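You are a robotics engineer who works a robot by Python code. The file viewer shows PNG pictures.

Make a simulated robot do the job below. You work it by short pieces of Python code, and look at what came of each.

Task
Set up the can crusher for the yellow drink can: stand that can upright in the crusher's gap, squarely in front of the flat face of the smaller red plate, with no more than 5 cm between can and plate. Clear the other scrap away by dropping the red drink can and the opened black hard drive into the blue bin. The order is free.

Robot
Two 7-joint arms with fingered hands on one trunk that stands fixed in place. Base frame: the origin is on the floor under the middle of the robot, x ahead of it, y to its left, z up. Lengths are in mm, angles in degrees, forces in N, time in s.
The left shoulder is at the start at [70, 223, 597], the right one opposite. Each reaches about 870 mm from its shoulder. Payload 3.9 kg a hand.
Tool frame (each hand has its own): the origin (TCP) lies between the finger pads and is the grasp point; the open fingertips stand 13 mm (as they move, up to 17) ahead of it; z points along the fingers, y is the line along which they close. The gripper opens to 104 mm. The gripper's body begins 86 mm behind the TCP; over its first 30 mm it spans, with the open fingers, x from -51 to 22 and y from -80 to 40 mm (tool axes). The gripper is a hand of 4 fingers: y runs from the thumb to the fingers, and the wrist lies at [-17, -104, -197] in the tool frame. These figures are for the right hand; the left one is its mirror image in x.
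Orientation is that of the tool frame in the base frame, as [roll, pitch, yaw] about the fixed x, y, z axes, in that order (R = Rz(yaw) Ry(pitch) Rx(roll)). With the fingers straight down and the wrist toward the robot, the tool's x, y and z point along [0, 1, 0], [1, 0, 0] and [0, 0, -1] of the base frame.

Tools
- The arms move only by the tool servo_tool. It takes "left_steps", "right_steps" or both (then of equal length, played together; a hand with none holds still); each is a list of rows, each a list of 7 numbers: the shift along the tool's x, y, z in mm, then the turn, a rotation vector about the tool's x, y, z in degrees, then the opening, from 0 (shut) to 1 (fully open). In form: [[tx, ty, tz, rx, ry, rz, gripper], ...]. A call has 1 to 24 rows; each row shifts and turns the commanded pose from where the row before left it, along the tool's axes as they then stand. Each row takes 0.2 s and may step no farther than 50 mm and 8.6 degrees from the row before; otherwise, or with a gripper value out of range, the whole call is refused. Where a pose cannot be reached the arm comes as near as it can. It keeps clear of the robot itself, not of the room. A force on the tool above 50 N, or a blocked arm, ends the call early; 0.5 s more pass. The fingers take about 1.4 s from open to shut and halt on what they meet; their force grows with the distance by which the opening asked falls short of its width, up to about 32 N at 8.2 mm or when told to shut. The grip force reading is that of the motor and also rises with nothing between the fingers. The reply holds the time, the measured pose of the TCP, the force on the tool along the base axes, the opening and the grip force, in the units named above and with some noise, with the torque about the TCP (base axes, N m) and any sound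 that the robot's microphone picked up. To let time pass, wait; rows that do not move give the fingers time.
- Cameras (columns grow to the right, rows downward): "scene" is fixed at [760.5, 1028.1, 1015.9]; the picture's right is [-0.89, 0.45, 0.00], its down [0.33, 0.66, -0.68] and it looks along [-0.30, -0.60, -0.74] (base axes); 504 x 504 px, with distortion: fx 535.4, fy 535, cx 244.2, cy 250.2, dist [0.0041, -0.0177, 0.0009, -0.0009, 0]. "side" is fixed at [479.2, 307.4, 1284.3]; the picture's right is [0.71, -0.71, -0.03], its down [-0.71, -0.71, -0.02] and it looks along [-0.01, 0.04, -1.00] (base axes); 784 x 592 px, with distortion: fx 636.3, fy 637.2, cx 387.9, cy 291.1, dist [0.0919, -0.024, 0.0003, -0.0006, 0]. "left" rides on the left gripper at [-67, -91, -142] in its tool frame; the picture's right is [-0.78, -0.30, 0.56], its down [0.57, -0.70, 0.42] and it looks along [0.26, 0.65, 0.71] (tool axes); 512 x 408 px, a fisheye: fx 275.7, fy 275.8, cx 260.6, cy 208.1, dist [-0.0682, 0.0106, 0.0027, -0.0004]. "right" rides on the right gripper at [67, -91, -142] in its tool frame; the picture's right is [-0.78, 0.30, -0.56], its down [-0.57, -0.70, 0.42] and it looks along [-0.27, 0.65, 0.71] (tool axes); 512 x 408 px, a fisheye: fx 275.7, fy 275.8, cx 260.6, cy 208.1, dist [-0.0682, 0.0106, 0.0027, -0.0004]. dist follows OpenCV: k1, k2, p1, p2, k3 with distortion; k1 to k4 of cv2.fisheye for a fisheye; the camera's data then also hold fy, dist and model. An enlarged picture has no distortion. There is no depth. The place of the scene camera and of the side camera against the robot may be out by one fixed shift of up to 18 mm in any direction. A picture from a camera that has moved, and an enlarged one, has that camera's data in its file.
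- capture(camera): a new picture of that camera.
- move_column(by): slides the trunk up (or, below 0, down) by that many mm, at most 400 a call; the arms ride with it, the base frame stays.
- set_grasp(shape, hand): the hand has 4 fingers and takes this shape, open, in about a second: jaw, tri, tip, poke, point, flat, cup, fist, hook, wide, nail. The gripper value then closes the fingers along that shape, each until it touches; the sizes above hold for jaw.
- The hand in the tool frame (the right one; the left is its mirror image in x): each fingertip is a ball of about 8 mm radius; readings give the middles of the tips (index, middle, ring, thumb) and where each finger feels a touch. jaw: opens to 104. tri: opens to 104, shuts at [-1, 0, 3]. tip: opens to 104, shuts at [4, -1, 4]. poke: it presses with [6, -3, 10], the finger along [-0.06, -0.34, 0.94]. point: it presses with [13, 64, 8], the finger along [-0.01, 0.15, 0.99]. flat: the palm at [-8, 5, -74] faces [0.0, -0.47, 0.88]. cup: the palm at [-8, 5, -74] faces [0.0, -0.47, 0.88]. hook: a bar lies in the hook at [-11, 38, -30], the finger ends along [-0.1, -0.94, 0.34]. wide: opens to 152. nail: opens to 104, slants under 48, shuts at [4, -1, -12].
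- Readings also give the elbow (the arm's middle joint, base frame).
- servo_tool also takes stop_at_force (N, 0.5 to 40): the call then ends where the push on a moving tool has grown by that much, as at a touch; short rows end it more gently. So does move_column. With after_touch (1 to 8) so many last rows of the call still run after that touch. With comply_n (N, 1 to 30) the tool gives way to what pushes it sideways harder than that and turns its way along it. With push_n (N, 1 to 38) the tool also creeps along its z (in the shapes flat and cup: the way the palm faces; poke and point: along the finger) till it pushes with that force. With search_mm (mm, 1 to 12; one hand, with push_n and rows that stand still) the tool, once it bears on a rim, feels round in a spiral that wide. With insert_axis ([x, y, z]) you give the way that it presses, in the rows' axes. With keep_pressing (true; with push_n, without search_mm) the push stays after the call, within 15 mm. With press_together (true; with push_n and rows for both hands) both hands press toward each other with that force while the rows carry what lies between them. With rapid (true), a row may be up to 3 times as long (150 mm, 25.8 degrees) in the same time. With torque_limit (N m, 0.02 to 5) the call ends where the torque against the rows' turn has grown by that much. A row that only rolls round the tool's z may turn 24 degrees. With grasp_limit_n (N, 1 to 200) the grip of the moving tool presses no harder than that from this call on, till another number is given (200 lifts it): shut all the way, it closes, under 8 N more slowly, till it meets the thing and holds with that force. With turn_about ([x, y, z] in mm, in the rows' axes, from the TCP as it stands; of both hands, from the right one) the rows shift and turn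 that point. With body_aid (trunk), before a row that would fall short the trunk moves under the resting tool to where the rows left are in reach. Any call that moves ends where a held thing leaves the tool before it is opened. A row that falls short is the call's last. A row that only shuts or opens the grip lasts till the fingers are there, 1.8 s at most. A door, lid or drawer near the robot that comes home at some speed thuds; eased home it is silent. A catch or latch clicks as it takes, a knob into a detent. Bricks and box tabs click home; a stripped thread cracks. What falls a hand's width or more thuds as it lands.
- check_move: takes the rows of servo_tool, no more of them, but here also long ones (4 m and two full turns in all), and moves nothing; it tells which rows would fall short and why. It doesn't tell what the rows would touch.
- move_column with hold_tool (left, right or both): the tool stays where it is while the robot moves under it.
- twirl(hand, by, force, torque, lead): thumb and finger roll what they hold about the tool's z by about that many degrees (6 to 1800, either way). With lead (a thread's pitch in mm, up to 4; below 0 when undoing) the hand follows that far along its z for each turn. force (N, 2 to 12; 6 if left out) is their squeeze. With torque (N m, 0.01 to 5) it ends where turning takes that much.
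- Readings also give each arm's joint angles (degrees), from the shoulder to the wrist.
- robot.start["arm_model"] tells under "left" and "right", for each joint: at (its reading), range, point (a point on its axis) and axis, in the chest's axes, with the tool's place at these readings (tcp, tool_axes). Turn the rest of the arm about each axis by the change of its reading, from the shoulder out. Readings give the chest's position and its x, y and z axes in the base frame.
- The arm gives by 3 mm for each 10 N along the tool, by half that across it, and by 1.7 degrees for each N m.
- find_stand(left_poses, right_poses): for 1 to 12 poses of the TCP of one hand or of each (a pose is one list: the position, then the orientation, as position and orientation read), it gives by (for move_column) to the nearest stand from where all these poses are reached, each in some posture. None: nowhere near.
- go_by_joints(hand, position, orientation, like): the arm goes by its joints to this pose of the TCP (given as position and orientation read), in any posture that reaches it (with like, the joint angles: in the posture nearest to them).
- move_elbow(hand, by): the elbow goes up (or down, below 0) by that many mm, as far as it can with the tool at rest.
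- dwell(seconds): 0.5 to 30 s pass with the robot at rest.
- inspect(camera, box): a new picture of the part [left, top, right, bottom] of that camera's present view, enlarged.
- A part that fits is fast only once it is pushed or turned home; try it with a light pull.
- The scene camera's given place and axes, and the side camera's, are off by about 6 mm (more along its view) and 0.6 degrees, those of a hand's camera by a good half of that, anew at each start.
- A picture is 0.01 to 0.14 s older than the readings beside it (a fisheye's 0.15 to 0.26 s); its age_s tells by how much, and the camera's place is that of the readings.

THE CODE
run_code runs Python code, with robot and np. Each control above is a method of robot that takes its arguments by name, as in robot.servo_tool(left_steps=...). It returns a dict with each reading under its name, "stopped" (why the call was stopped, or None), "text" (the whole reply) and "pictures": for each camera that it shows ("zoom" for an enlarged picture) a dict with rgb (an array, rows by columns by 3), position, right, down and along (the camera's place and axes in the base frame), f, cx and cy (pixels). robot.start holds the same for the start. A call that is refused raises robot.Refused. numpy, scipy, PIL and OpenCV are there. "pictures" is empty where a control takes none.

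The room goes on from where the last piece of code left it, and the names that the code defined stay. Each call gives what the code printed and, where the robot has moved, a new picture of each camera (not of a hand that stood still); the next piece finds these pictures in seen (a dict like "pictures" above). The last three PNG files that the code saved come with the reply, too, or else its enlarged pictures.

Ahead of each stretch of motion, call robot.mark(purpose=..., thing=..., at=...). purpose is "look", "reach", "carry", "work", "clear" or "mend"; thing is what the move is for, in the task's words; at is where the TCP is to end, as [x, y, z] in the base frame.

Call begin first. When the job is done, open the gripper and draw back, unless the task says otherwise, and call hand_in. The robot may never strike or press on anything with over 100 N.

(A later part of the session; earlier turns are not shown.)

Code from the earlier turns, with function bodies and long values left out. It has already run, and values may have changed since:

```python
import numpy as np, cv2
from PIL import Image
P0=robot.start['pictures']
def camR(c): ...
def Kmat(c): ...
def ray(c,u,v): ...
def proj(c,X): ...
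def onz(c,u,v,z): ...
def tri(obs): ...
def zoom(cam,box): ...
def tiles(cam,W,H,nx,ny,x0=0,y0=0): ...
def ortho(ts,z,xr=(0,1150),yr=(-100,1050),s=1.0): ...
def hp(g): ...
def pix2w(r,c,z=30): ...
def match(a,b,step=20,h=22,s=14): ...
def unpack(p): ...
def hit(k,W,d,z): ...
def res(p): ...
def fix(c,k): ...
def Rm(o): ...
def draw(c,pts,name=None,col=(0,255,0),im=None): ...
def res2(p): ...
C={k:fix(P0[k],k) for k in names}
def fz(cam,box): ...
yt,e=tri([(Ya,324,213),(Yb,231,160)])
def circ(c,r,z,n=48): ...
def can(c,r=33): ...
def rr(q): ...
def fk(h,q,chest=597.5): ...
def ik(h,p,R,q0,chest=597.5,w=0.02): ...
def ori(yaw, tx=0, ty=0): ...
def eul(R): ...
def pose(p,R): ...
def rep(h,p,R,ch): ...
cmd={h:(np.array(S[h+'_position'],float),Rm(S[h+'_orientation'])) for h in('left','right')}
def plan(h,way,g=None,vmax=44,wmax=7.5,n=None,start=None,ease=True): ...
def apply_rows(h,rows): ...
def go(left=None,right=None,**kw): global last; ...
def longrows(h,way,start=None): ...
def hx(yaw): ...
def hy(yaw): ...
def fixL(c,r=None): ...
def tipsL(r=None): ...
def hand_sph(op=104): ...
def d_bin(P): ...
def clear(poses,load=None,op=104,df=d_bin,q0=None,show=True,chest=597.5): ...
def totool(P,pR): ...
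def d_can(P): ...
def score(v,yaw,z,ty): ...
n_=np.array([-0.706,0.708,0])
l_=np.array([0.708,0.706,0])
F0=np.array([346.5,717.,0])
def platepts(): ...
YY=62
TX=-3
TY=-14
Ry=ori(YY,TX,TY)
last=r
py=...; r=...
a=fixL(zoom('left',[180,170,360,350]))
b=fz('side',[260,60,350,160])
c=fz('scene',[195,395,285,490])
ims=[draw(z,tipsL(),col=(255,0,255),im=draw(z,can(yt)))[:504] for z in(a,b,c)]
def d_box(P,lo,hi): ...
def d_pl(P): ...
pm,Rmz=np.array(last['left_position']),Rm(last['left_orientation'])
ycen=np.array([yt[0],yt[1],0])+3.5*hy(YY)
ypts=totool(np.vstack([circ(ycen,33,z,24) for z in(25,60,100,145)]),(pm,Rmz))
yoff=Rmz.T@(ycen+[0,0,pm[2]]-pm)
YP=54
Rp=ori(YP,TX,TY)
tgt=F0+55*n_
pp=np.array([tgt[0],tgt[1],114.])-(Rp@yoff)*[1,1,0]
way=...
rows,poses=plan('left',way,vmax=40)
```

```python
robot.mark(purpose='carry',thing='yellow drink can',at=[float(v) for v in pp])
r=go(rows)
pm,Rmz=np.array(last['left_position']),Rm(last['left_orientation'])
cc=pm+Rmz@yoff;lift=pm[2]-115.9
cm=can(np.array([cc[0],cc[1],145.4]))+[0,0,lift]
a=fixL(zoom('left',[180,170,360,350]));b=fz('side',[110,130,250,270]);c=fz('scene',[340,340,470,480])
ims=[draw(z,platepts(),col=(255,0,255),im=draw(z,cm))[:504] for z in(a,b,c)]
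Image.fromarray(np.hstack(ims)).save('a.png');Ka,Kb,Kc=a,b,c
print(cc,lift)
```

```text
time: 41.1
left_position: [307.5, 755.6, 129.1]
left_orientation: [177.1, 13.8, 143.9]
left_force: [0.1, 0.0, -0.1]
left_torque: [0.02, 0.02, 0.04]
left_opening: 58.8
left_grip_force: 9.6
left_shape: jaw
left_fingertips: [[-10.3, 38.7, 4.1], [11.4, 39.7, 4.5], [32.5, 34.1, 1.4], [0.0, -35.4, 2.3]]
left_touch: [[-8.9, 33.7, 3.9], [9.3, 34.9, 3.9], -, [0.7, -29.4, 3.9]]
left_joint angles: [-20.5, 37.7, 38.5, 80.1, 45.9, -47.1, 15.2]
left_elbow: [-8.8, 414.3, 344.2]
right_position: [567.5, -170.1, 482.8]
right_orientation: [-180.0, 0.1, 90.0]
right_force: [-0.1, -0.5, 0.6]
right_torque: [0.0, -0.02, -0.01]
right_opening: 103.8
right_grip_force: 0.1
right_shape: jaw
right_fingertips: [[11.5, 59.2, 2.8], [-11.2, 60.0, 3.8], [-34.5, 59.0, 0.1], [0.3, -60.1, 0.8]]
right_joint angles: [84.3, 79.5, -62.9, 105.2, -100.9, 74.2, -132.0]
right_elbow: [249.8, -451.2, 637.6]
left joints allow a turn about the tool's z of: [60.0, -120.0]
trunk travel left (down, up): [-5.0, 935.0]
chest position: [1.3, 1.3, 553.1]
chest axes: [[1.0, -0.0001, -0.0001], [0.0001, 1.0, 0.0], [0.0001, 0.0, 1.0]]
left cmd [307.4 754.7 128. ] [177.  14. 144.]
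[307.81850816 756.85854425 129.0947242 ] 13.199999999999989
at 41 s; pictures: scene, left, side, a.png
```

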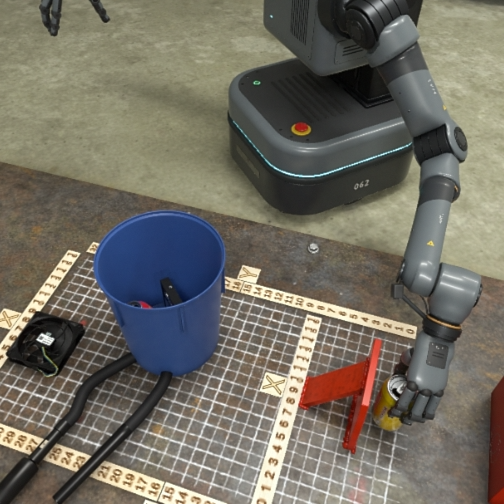

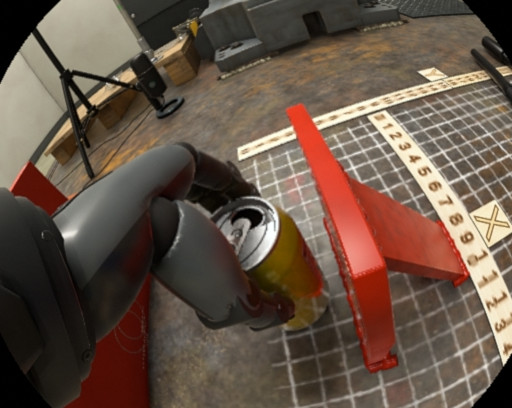

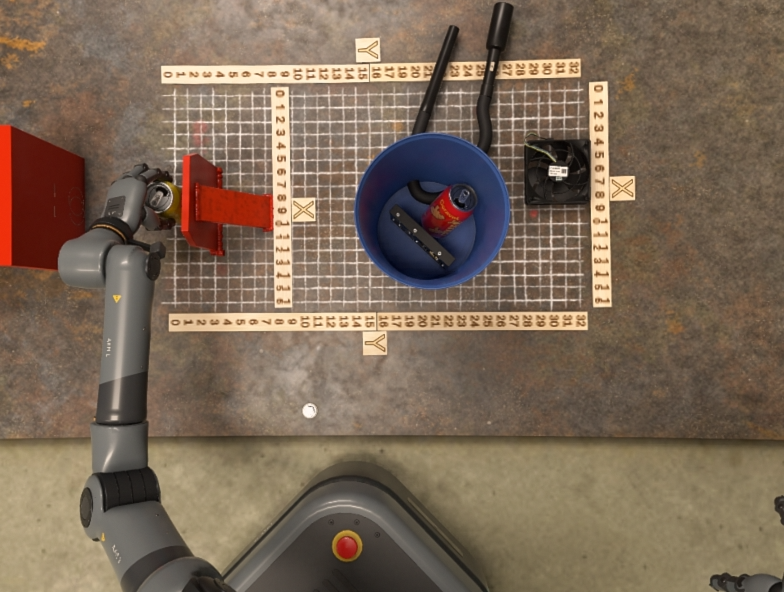

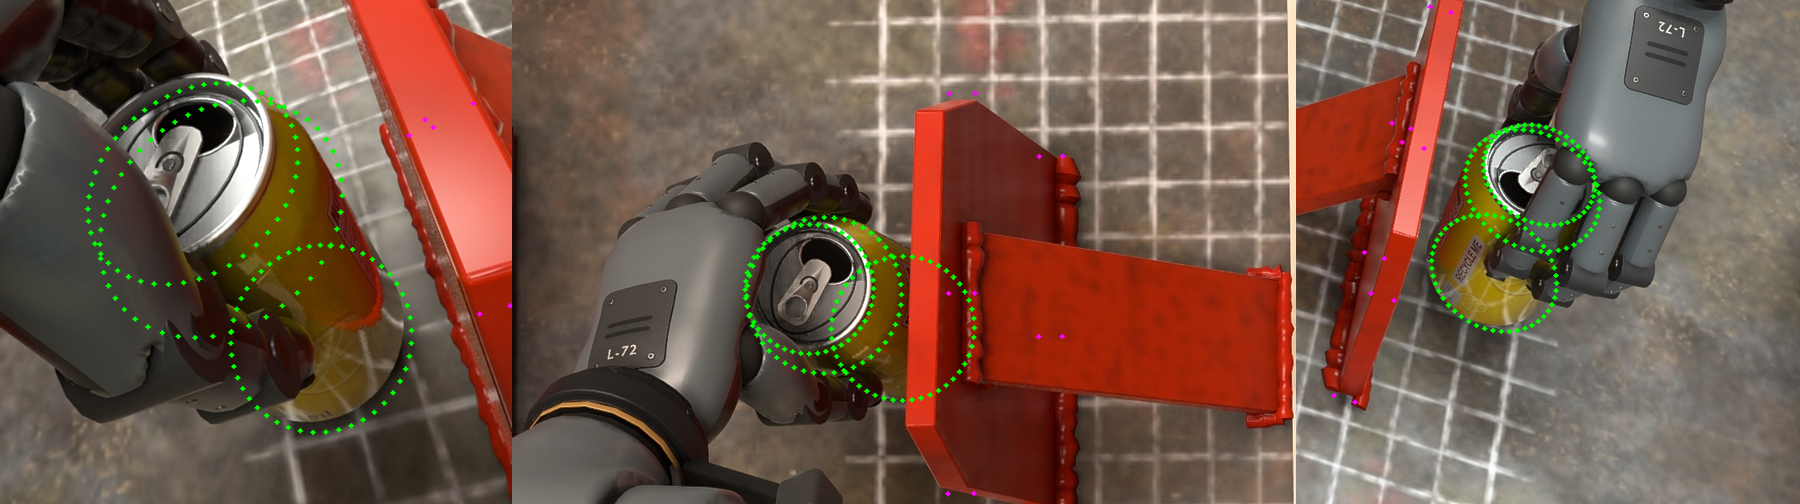

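```python
Rc_=cmd['left'][1]
rows=[[float(v) for v in np.r_[Rc_.T@np.array([0,0,-d]),0,0,0,0.0]] for d in(4.5,4,2.5,1.5,1,0.8,0.7)]
r=go(rows,stop_at_force=2.0)
```

```text
time: 42.7
left_position: [306.6, 757.4, 115.6]
left_orientation: [177.1, 13.8, 143.9]
left_force: [0.4, -0.3, 1.2]
left_torque: [-0.02, 0.01, -0.02]
left_opening: 58.8
left_grip_force: 10.5
left_shape: jaw
left_fingertips: [[-10.3, 38.7, 4.1], [11.4, 39.7, 4.5], [32.5, 34.1, 1.4], [0.0, -35.4, 2.3]]
left_touch: [[-10.6, 34.8, 4.0], [9.4, 35.0, 4.0], -, [-0.5, -28.8, 4.5]]
left_joint angles: [-19.5, 37.4, 37.7, 77.8, 46.0, -45.4, 14.0]
left_elbow: [-4.6, 411.8, 341.1]
right_position: [567.4, -170.2, 482.8]
right_orientation: [-180.0, 0.1, 90.0]
right_force: [-0.3, -0.2, -0.1]
right_torque: [-0.02, 0.04, 0.0]
right_opening: 103.8
right_grip_force: 0.1
right_shape: jaw
right_fingertips: [[11.5, 59.2, 2.8], [-11.2, 60.0, 3.8], [-34.5, 59.0, 0.1], [0.3, -60.1, 0.8]]
right_joint angles: [84.3, 79.5, -62.9, 105.3, -100.9, 74.2, -132.0]
right_elbow: [249.8, -451.2, 637.6]
left joints allow a turn about the tool's z of: [50.0, -110.0]
trunk travel left (down, up): [-5.0, 935.0]
chest position: [1.3, 1.2, 553.1]
chest axes: [[1.0, 0.0, 0.0], [0.0, 1.0, 0.0002], [0.0, -0.0002, 1.0]]
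left cmd [307.4 754.7 113. ] [177.  14. 144.]
at 43 s; pictures: scene, left, side
```

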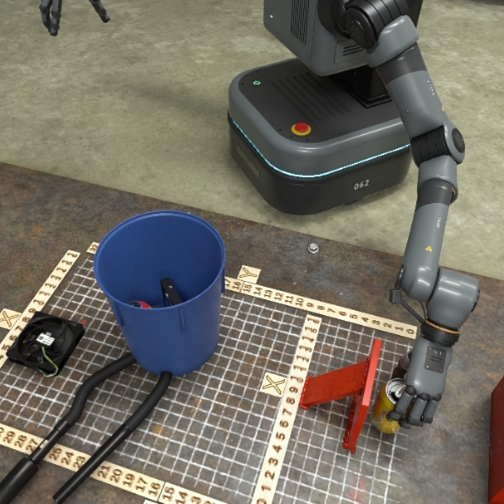

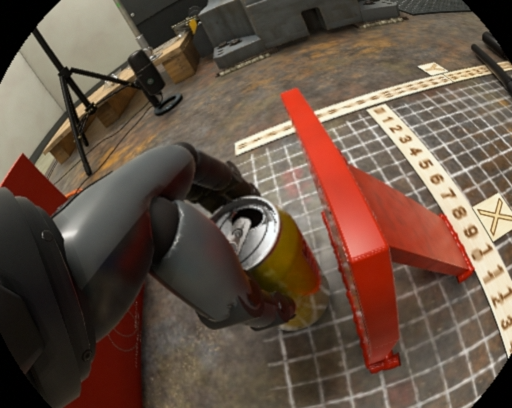

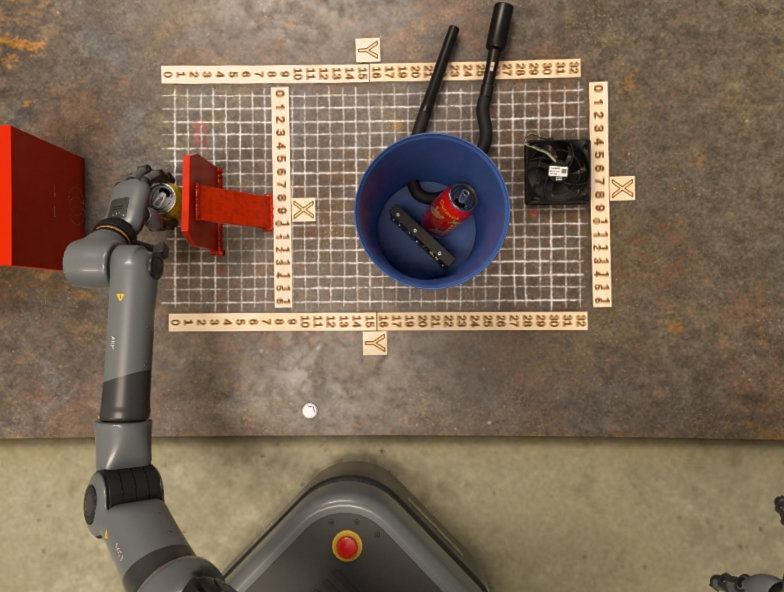

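```python
pe=np.array([305,690,345.])
robot.mark(purpose='clear',thing='yellow drink can',at=[float(v) for v in pe])
r=go([[0,0,0,0,0,0,1.0]])
cc=np.array(last['left_position'])+Rm(last['left_orientation'])@yoff
cm=can(np.array([cc[0],cc[1],145.4]))
a=fixL(zoom('left',[180,170,360,350]));b=fz('side',[110,130,250,270]);c=fz('scene',[340,340,470,480])
ims=[draw(z,tipsL(),col=(255,0,255),im=draw(z,cm))[:504] for z in(a,b,c)]
Image.fromarray(np.hstack(ims)).save('a.png')
```

```text
time: 44.4
left_position: [308.3, 756.6, 113.8]
left_orientation: [177.1, 13.8, 143.9]
left_force: [0.8, 0.0, 0.0]
left_mean force: [0.04, -0.14, 0.53]
left_torque: [0.0, 0.01, -0.02]
left_opening: 102.8
left_grip_force: 0.1
left_shape: jaw
left_fingertips: [[-11.8, 56.4, 3.2], [10.9, 59.0, 4.7], [34.9, 60.0, -0.1], [0.5, -59.7, 0.3]]
left_joint angles: [-19.5, 37.4, 37.6, 77.7, 46.0, -45.3, 14.0]
left_elbow: [-4.6, 411.8, 341.1]
right_position: [567.5, -170.0, 482.8]
right_orientation: [-180.0, 0.1, 90.0]
right_force: [-0.3, 0.6, -0.1]
right_mean force: [-0.16, -0.16, 0.02]
right_torque: [0.03, 0.0, 0.01]
right_opening: 103.8
right_grip_force: 0.1
right_shape: jaw
right_fingertips: [[11.5, 59.2, 2.8], [-11.2, 60.0, 3.8], [-34.5, 59.0, 0.1], [0.3, -60.1, 0.8]]
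right_joint angles: [84.3, 79.5, -62.9, 105.2, -100.9, 74.3, -132.1]
right_elbow: [249.8, -451.2, 637.6]
left joints allow a turn about the tool's z of: [50.0, -110.0]
trunk travel left (down, up): [-5.0, 935.0]
chest position: [1.4, 1.3, 553.1]
chest axes: [[1.0, 0.0, -0.0001], [0.0, 1.0, -0.0001], [0.0001, 0.0001, 1.0]]
left cmd [307.4 754.7 113. ] [177.  14. 144.]
at 44 s; pictures: scene, left, side, a.png
```

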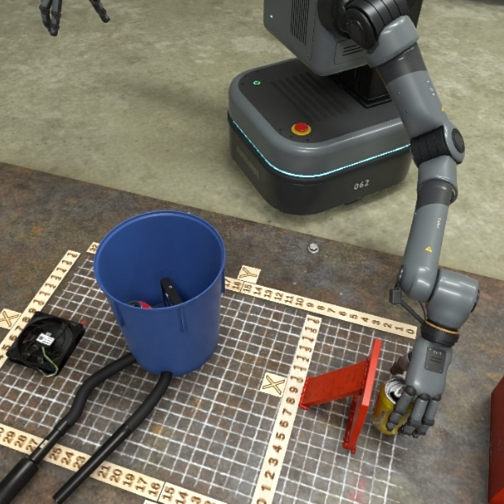

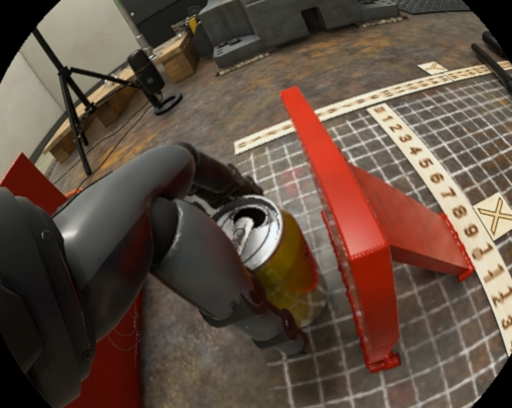

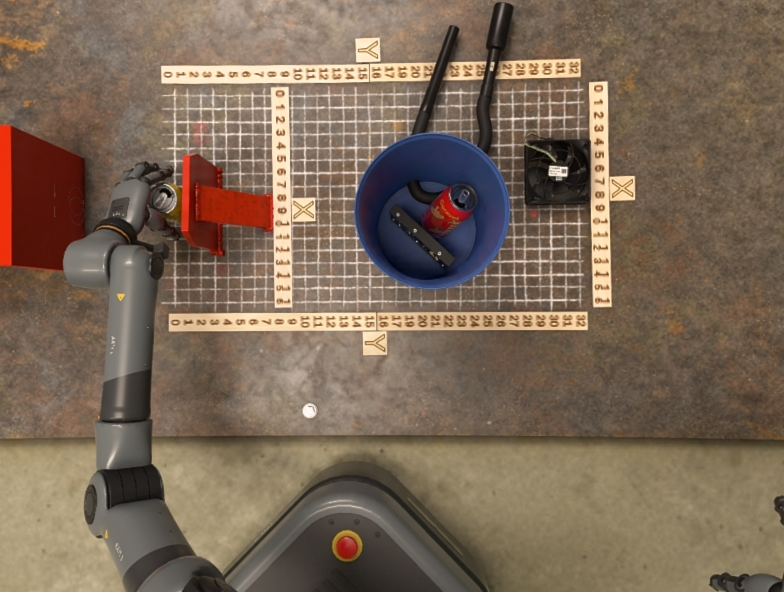

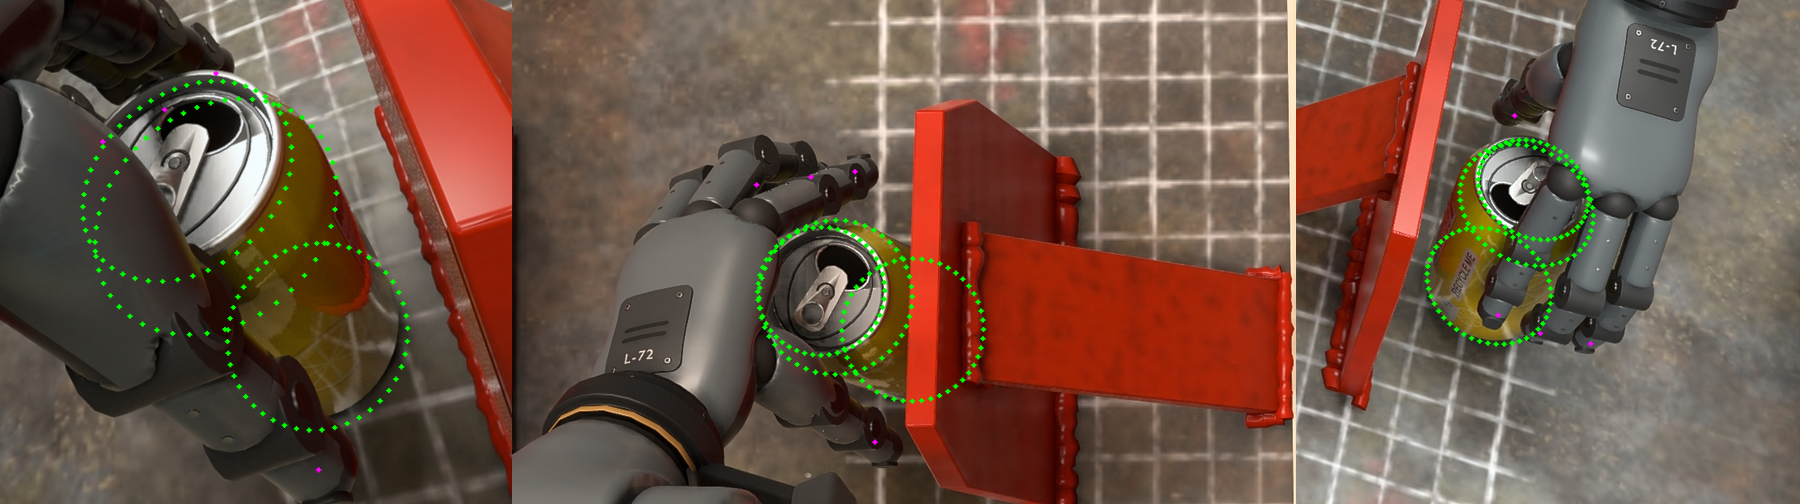

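```python
p0=cmd['left'][0];pe=np.array([300,620,375.])
way=[(p0+[0,0,70],Rp),(p0+[-3,-8,160],Rp),(pe,ori(50,-2,-10))]
rows,poses=plan('left',way,vmax=40)
c1=clear(poses,None,104,df=d_pl,chest=552,show=False);print(c1,poses[0][0],poses[1][0],poses[2][0])
chk=robot.check_move(left_steps=rows)['text'];print(chk)
if c1.min()>25 and 'every row' in chk:
    robot.mark(purpose='clear',thing='yellow drink can',at=[float(v) for v in pe])
    r=go(rows)
Ea=fz('side',[125,160,225,245]);Eb=fz('scene',[345,360,435,450]);Ec=fz('side',[345,120,520,300])
Image.fromarray(np.hstack([Ea['rgb'][:504],Eb['rgb']])).save('a.png');Image.fromarray(Ec['rgb']).save('b.png')
```

```text
[ 33. 999.  98.] [307.35419735 754.68077272 132.19761682] [307.35419735 754.68077272 170.59284039] [306.9424182  753.92240741 208.96960364]
every row is in reach
left fingertips at the last pose, as now bent (base frame): [[346.0, 657.0, 377.0], [330.0, 673.0, 372.0], [311.0, 690.0, 372.0], [262.0, 575.0, 373.0]]
time: 47.1
left_position: [297.3, 622.1, 377.3]
left_orientation: [177.8, 10.1, 139.8]
left_force: [0.3, 1.0, 0.5]
left_torque: [-0.02, 0.01, 0.0]
left_opening: 102.8
left_grip_force: 0.2
left_shape: jaw
left_fingertips: [[-11.8, 56.4, 3.2], [10.9, 59.0, 4.7], [34.9, 60.0, -0.1], [0.5, -59.7, 0.3]]
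left_joint angles: [-36.0, 40.7, 55.4, 129.1, 49.9, -82.4, 37.2]
left_elbow: [-78.3, 413.2, 391.6]
right_position: [567.5, -170.0, 482.8]
right_orientation: [-180.0, 0.1, 90.0]
right_force: [-0.4, 0.4, 0.0]
right_torque: [0.01, -0.05, -0.01]
right_opening: 103.8
right_grip_force: 0.0
right_shape: jaw
right_fingertips: [[11.5, 59.2, 2.8], [-11.2, 60.0, 3.8], [-34.5, 59.0, 0.1], [0.3, -60.1, 0.8]]
right_joint angles: [84.3, 79.5, -62.9, 105.3, -100.9, 74.2, -132.0]
right_elbow: [249.8, -451.2, 637.6]
left joints allow a turn about the tool's z of: [210.0, -120.0]
trunk travel left (down, up): [-5.0, 935.0]
chest position: [1.4, 1.3, 553.2]
chest axes: [[1.0, 0.0, -0.0001], [0.0, 1.0, -0.0001], [0.0001, 0.0001, 1.0]]
left cmd [300. 620. 375.] [178.  10. 140.]
at 47 s; pictures: scene, left, side, a.png, b.png
```

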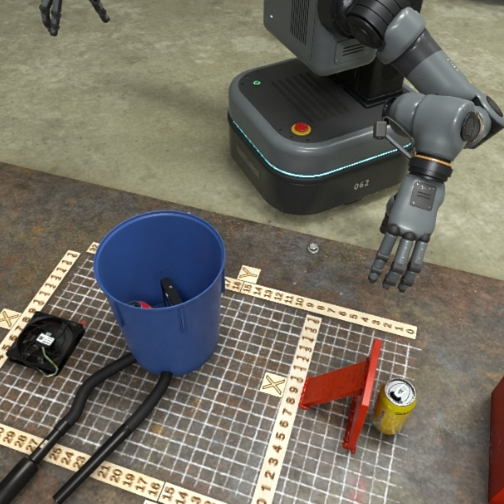

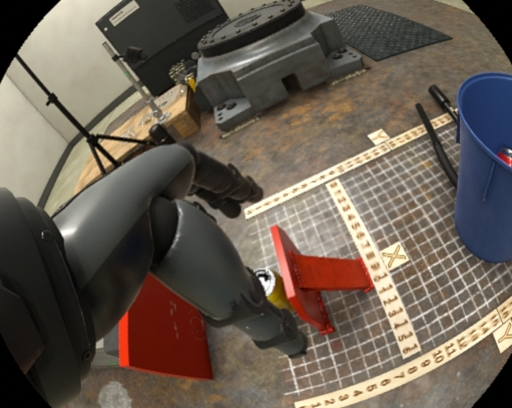

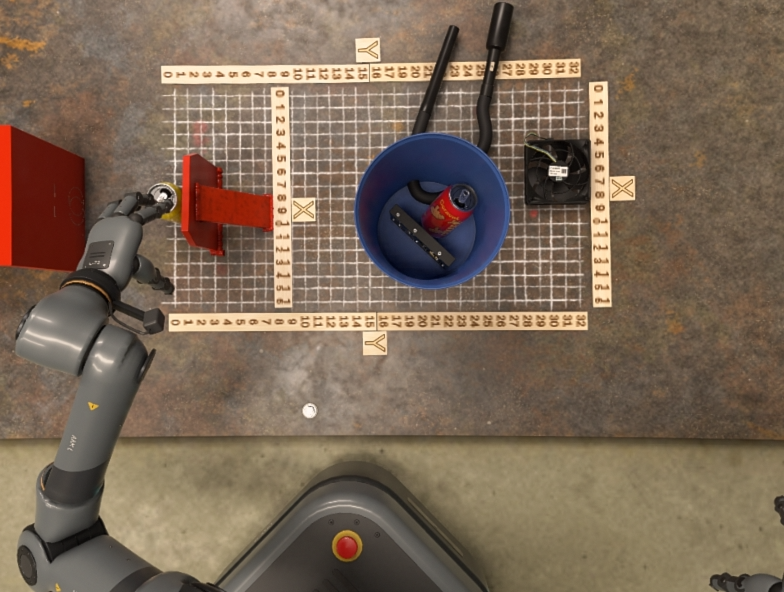

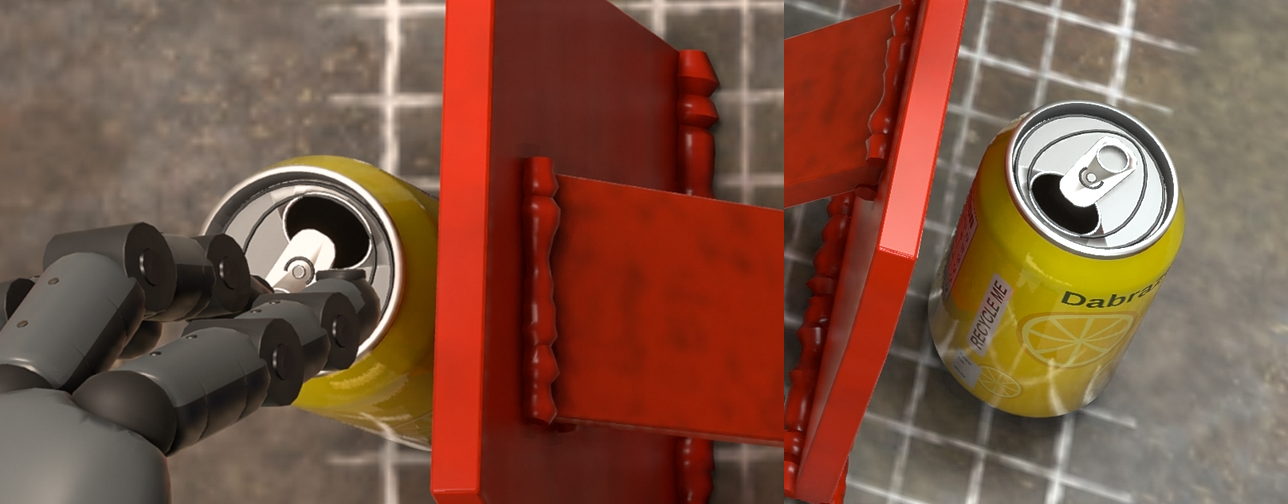

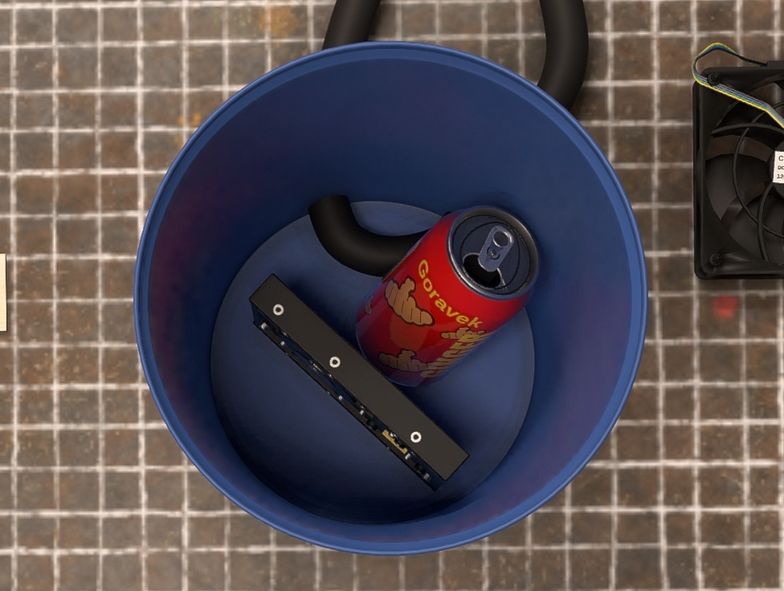

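```python
X,e=tri([(Ea,299,272),(Eb,1091-784,176)])
print('can top',X,e,'gap to face',round(float((X-F0)@n_-33),1),'off centre',round(float((X-F0)@l_),1))
now=seen['side']['rgb'];Image.fromarray(((now.astype(int)+P0['side']['rgb'])//2).astype(np.uint8)).save('a.png')
print('hose ends moved',np.linalg.norm(onz(C['side'],455,24,40)-onz(C['side'],454,27,40)).round(1))
```

```text
can top [309.7 755.8 146.4] [0.2, 0.2] gap to face 20.5 off centre 1.3
hose ends moved 5.9
at 47 s; pictures: a.png
```

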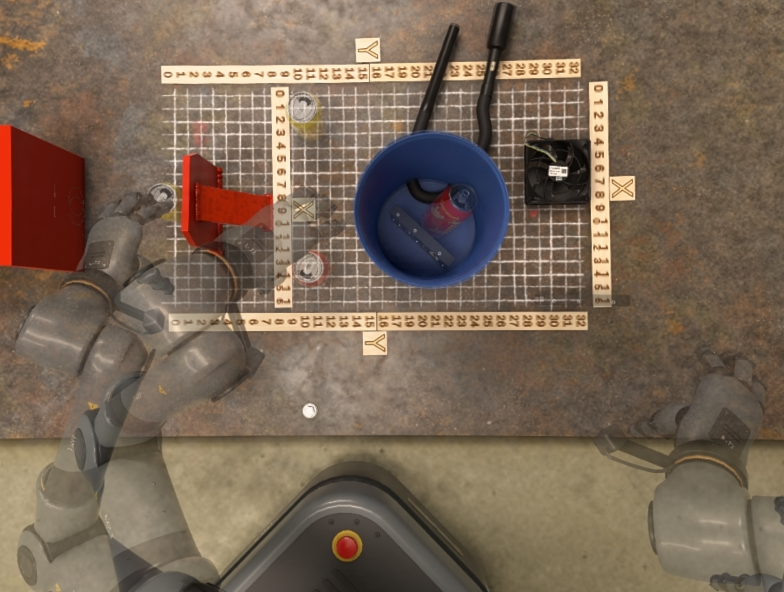

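Request:
hand_in()

```text
Handed in.
```

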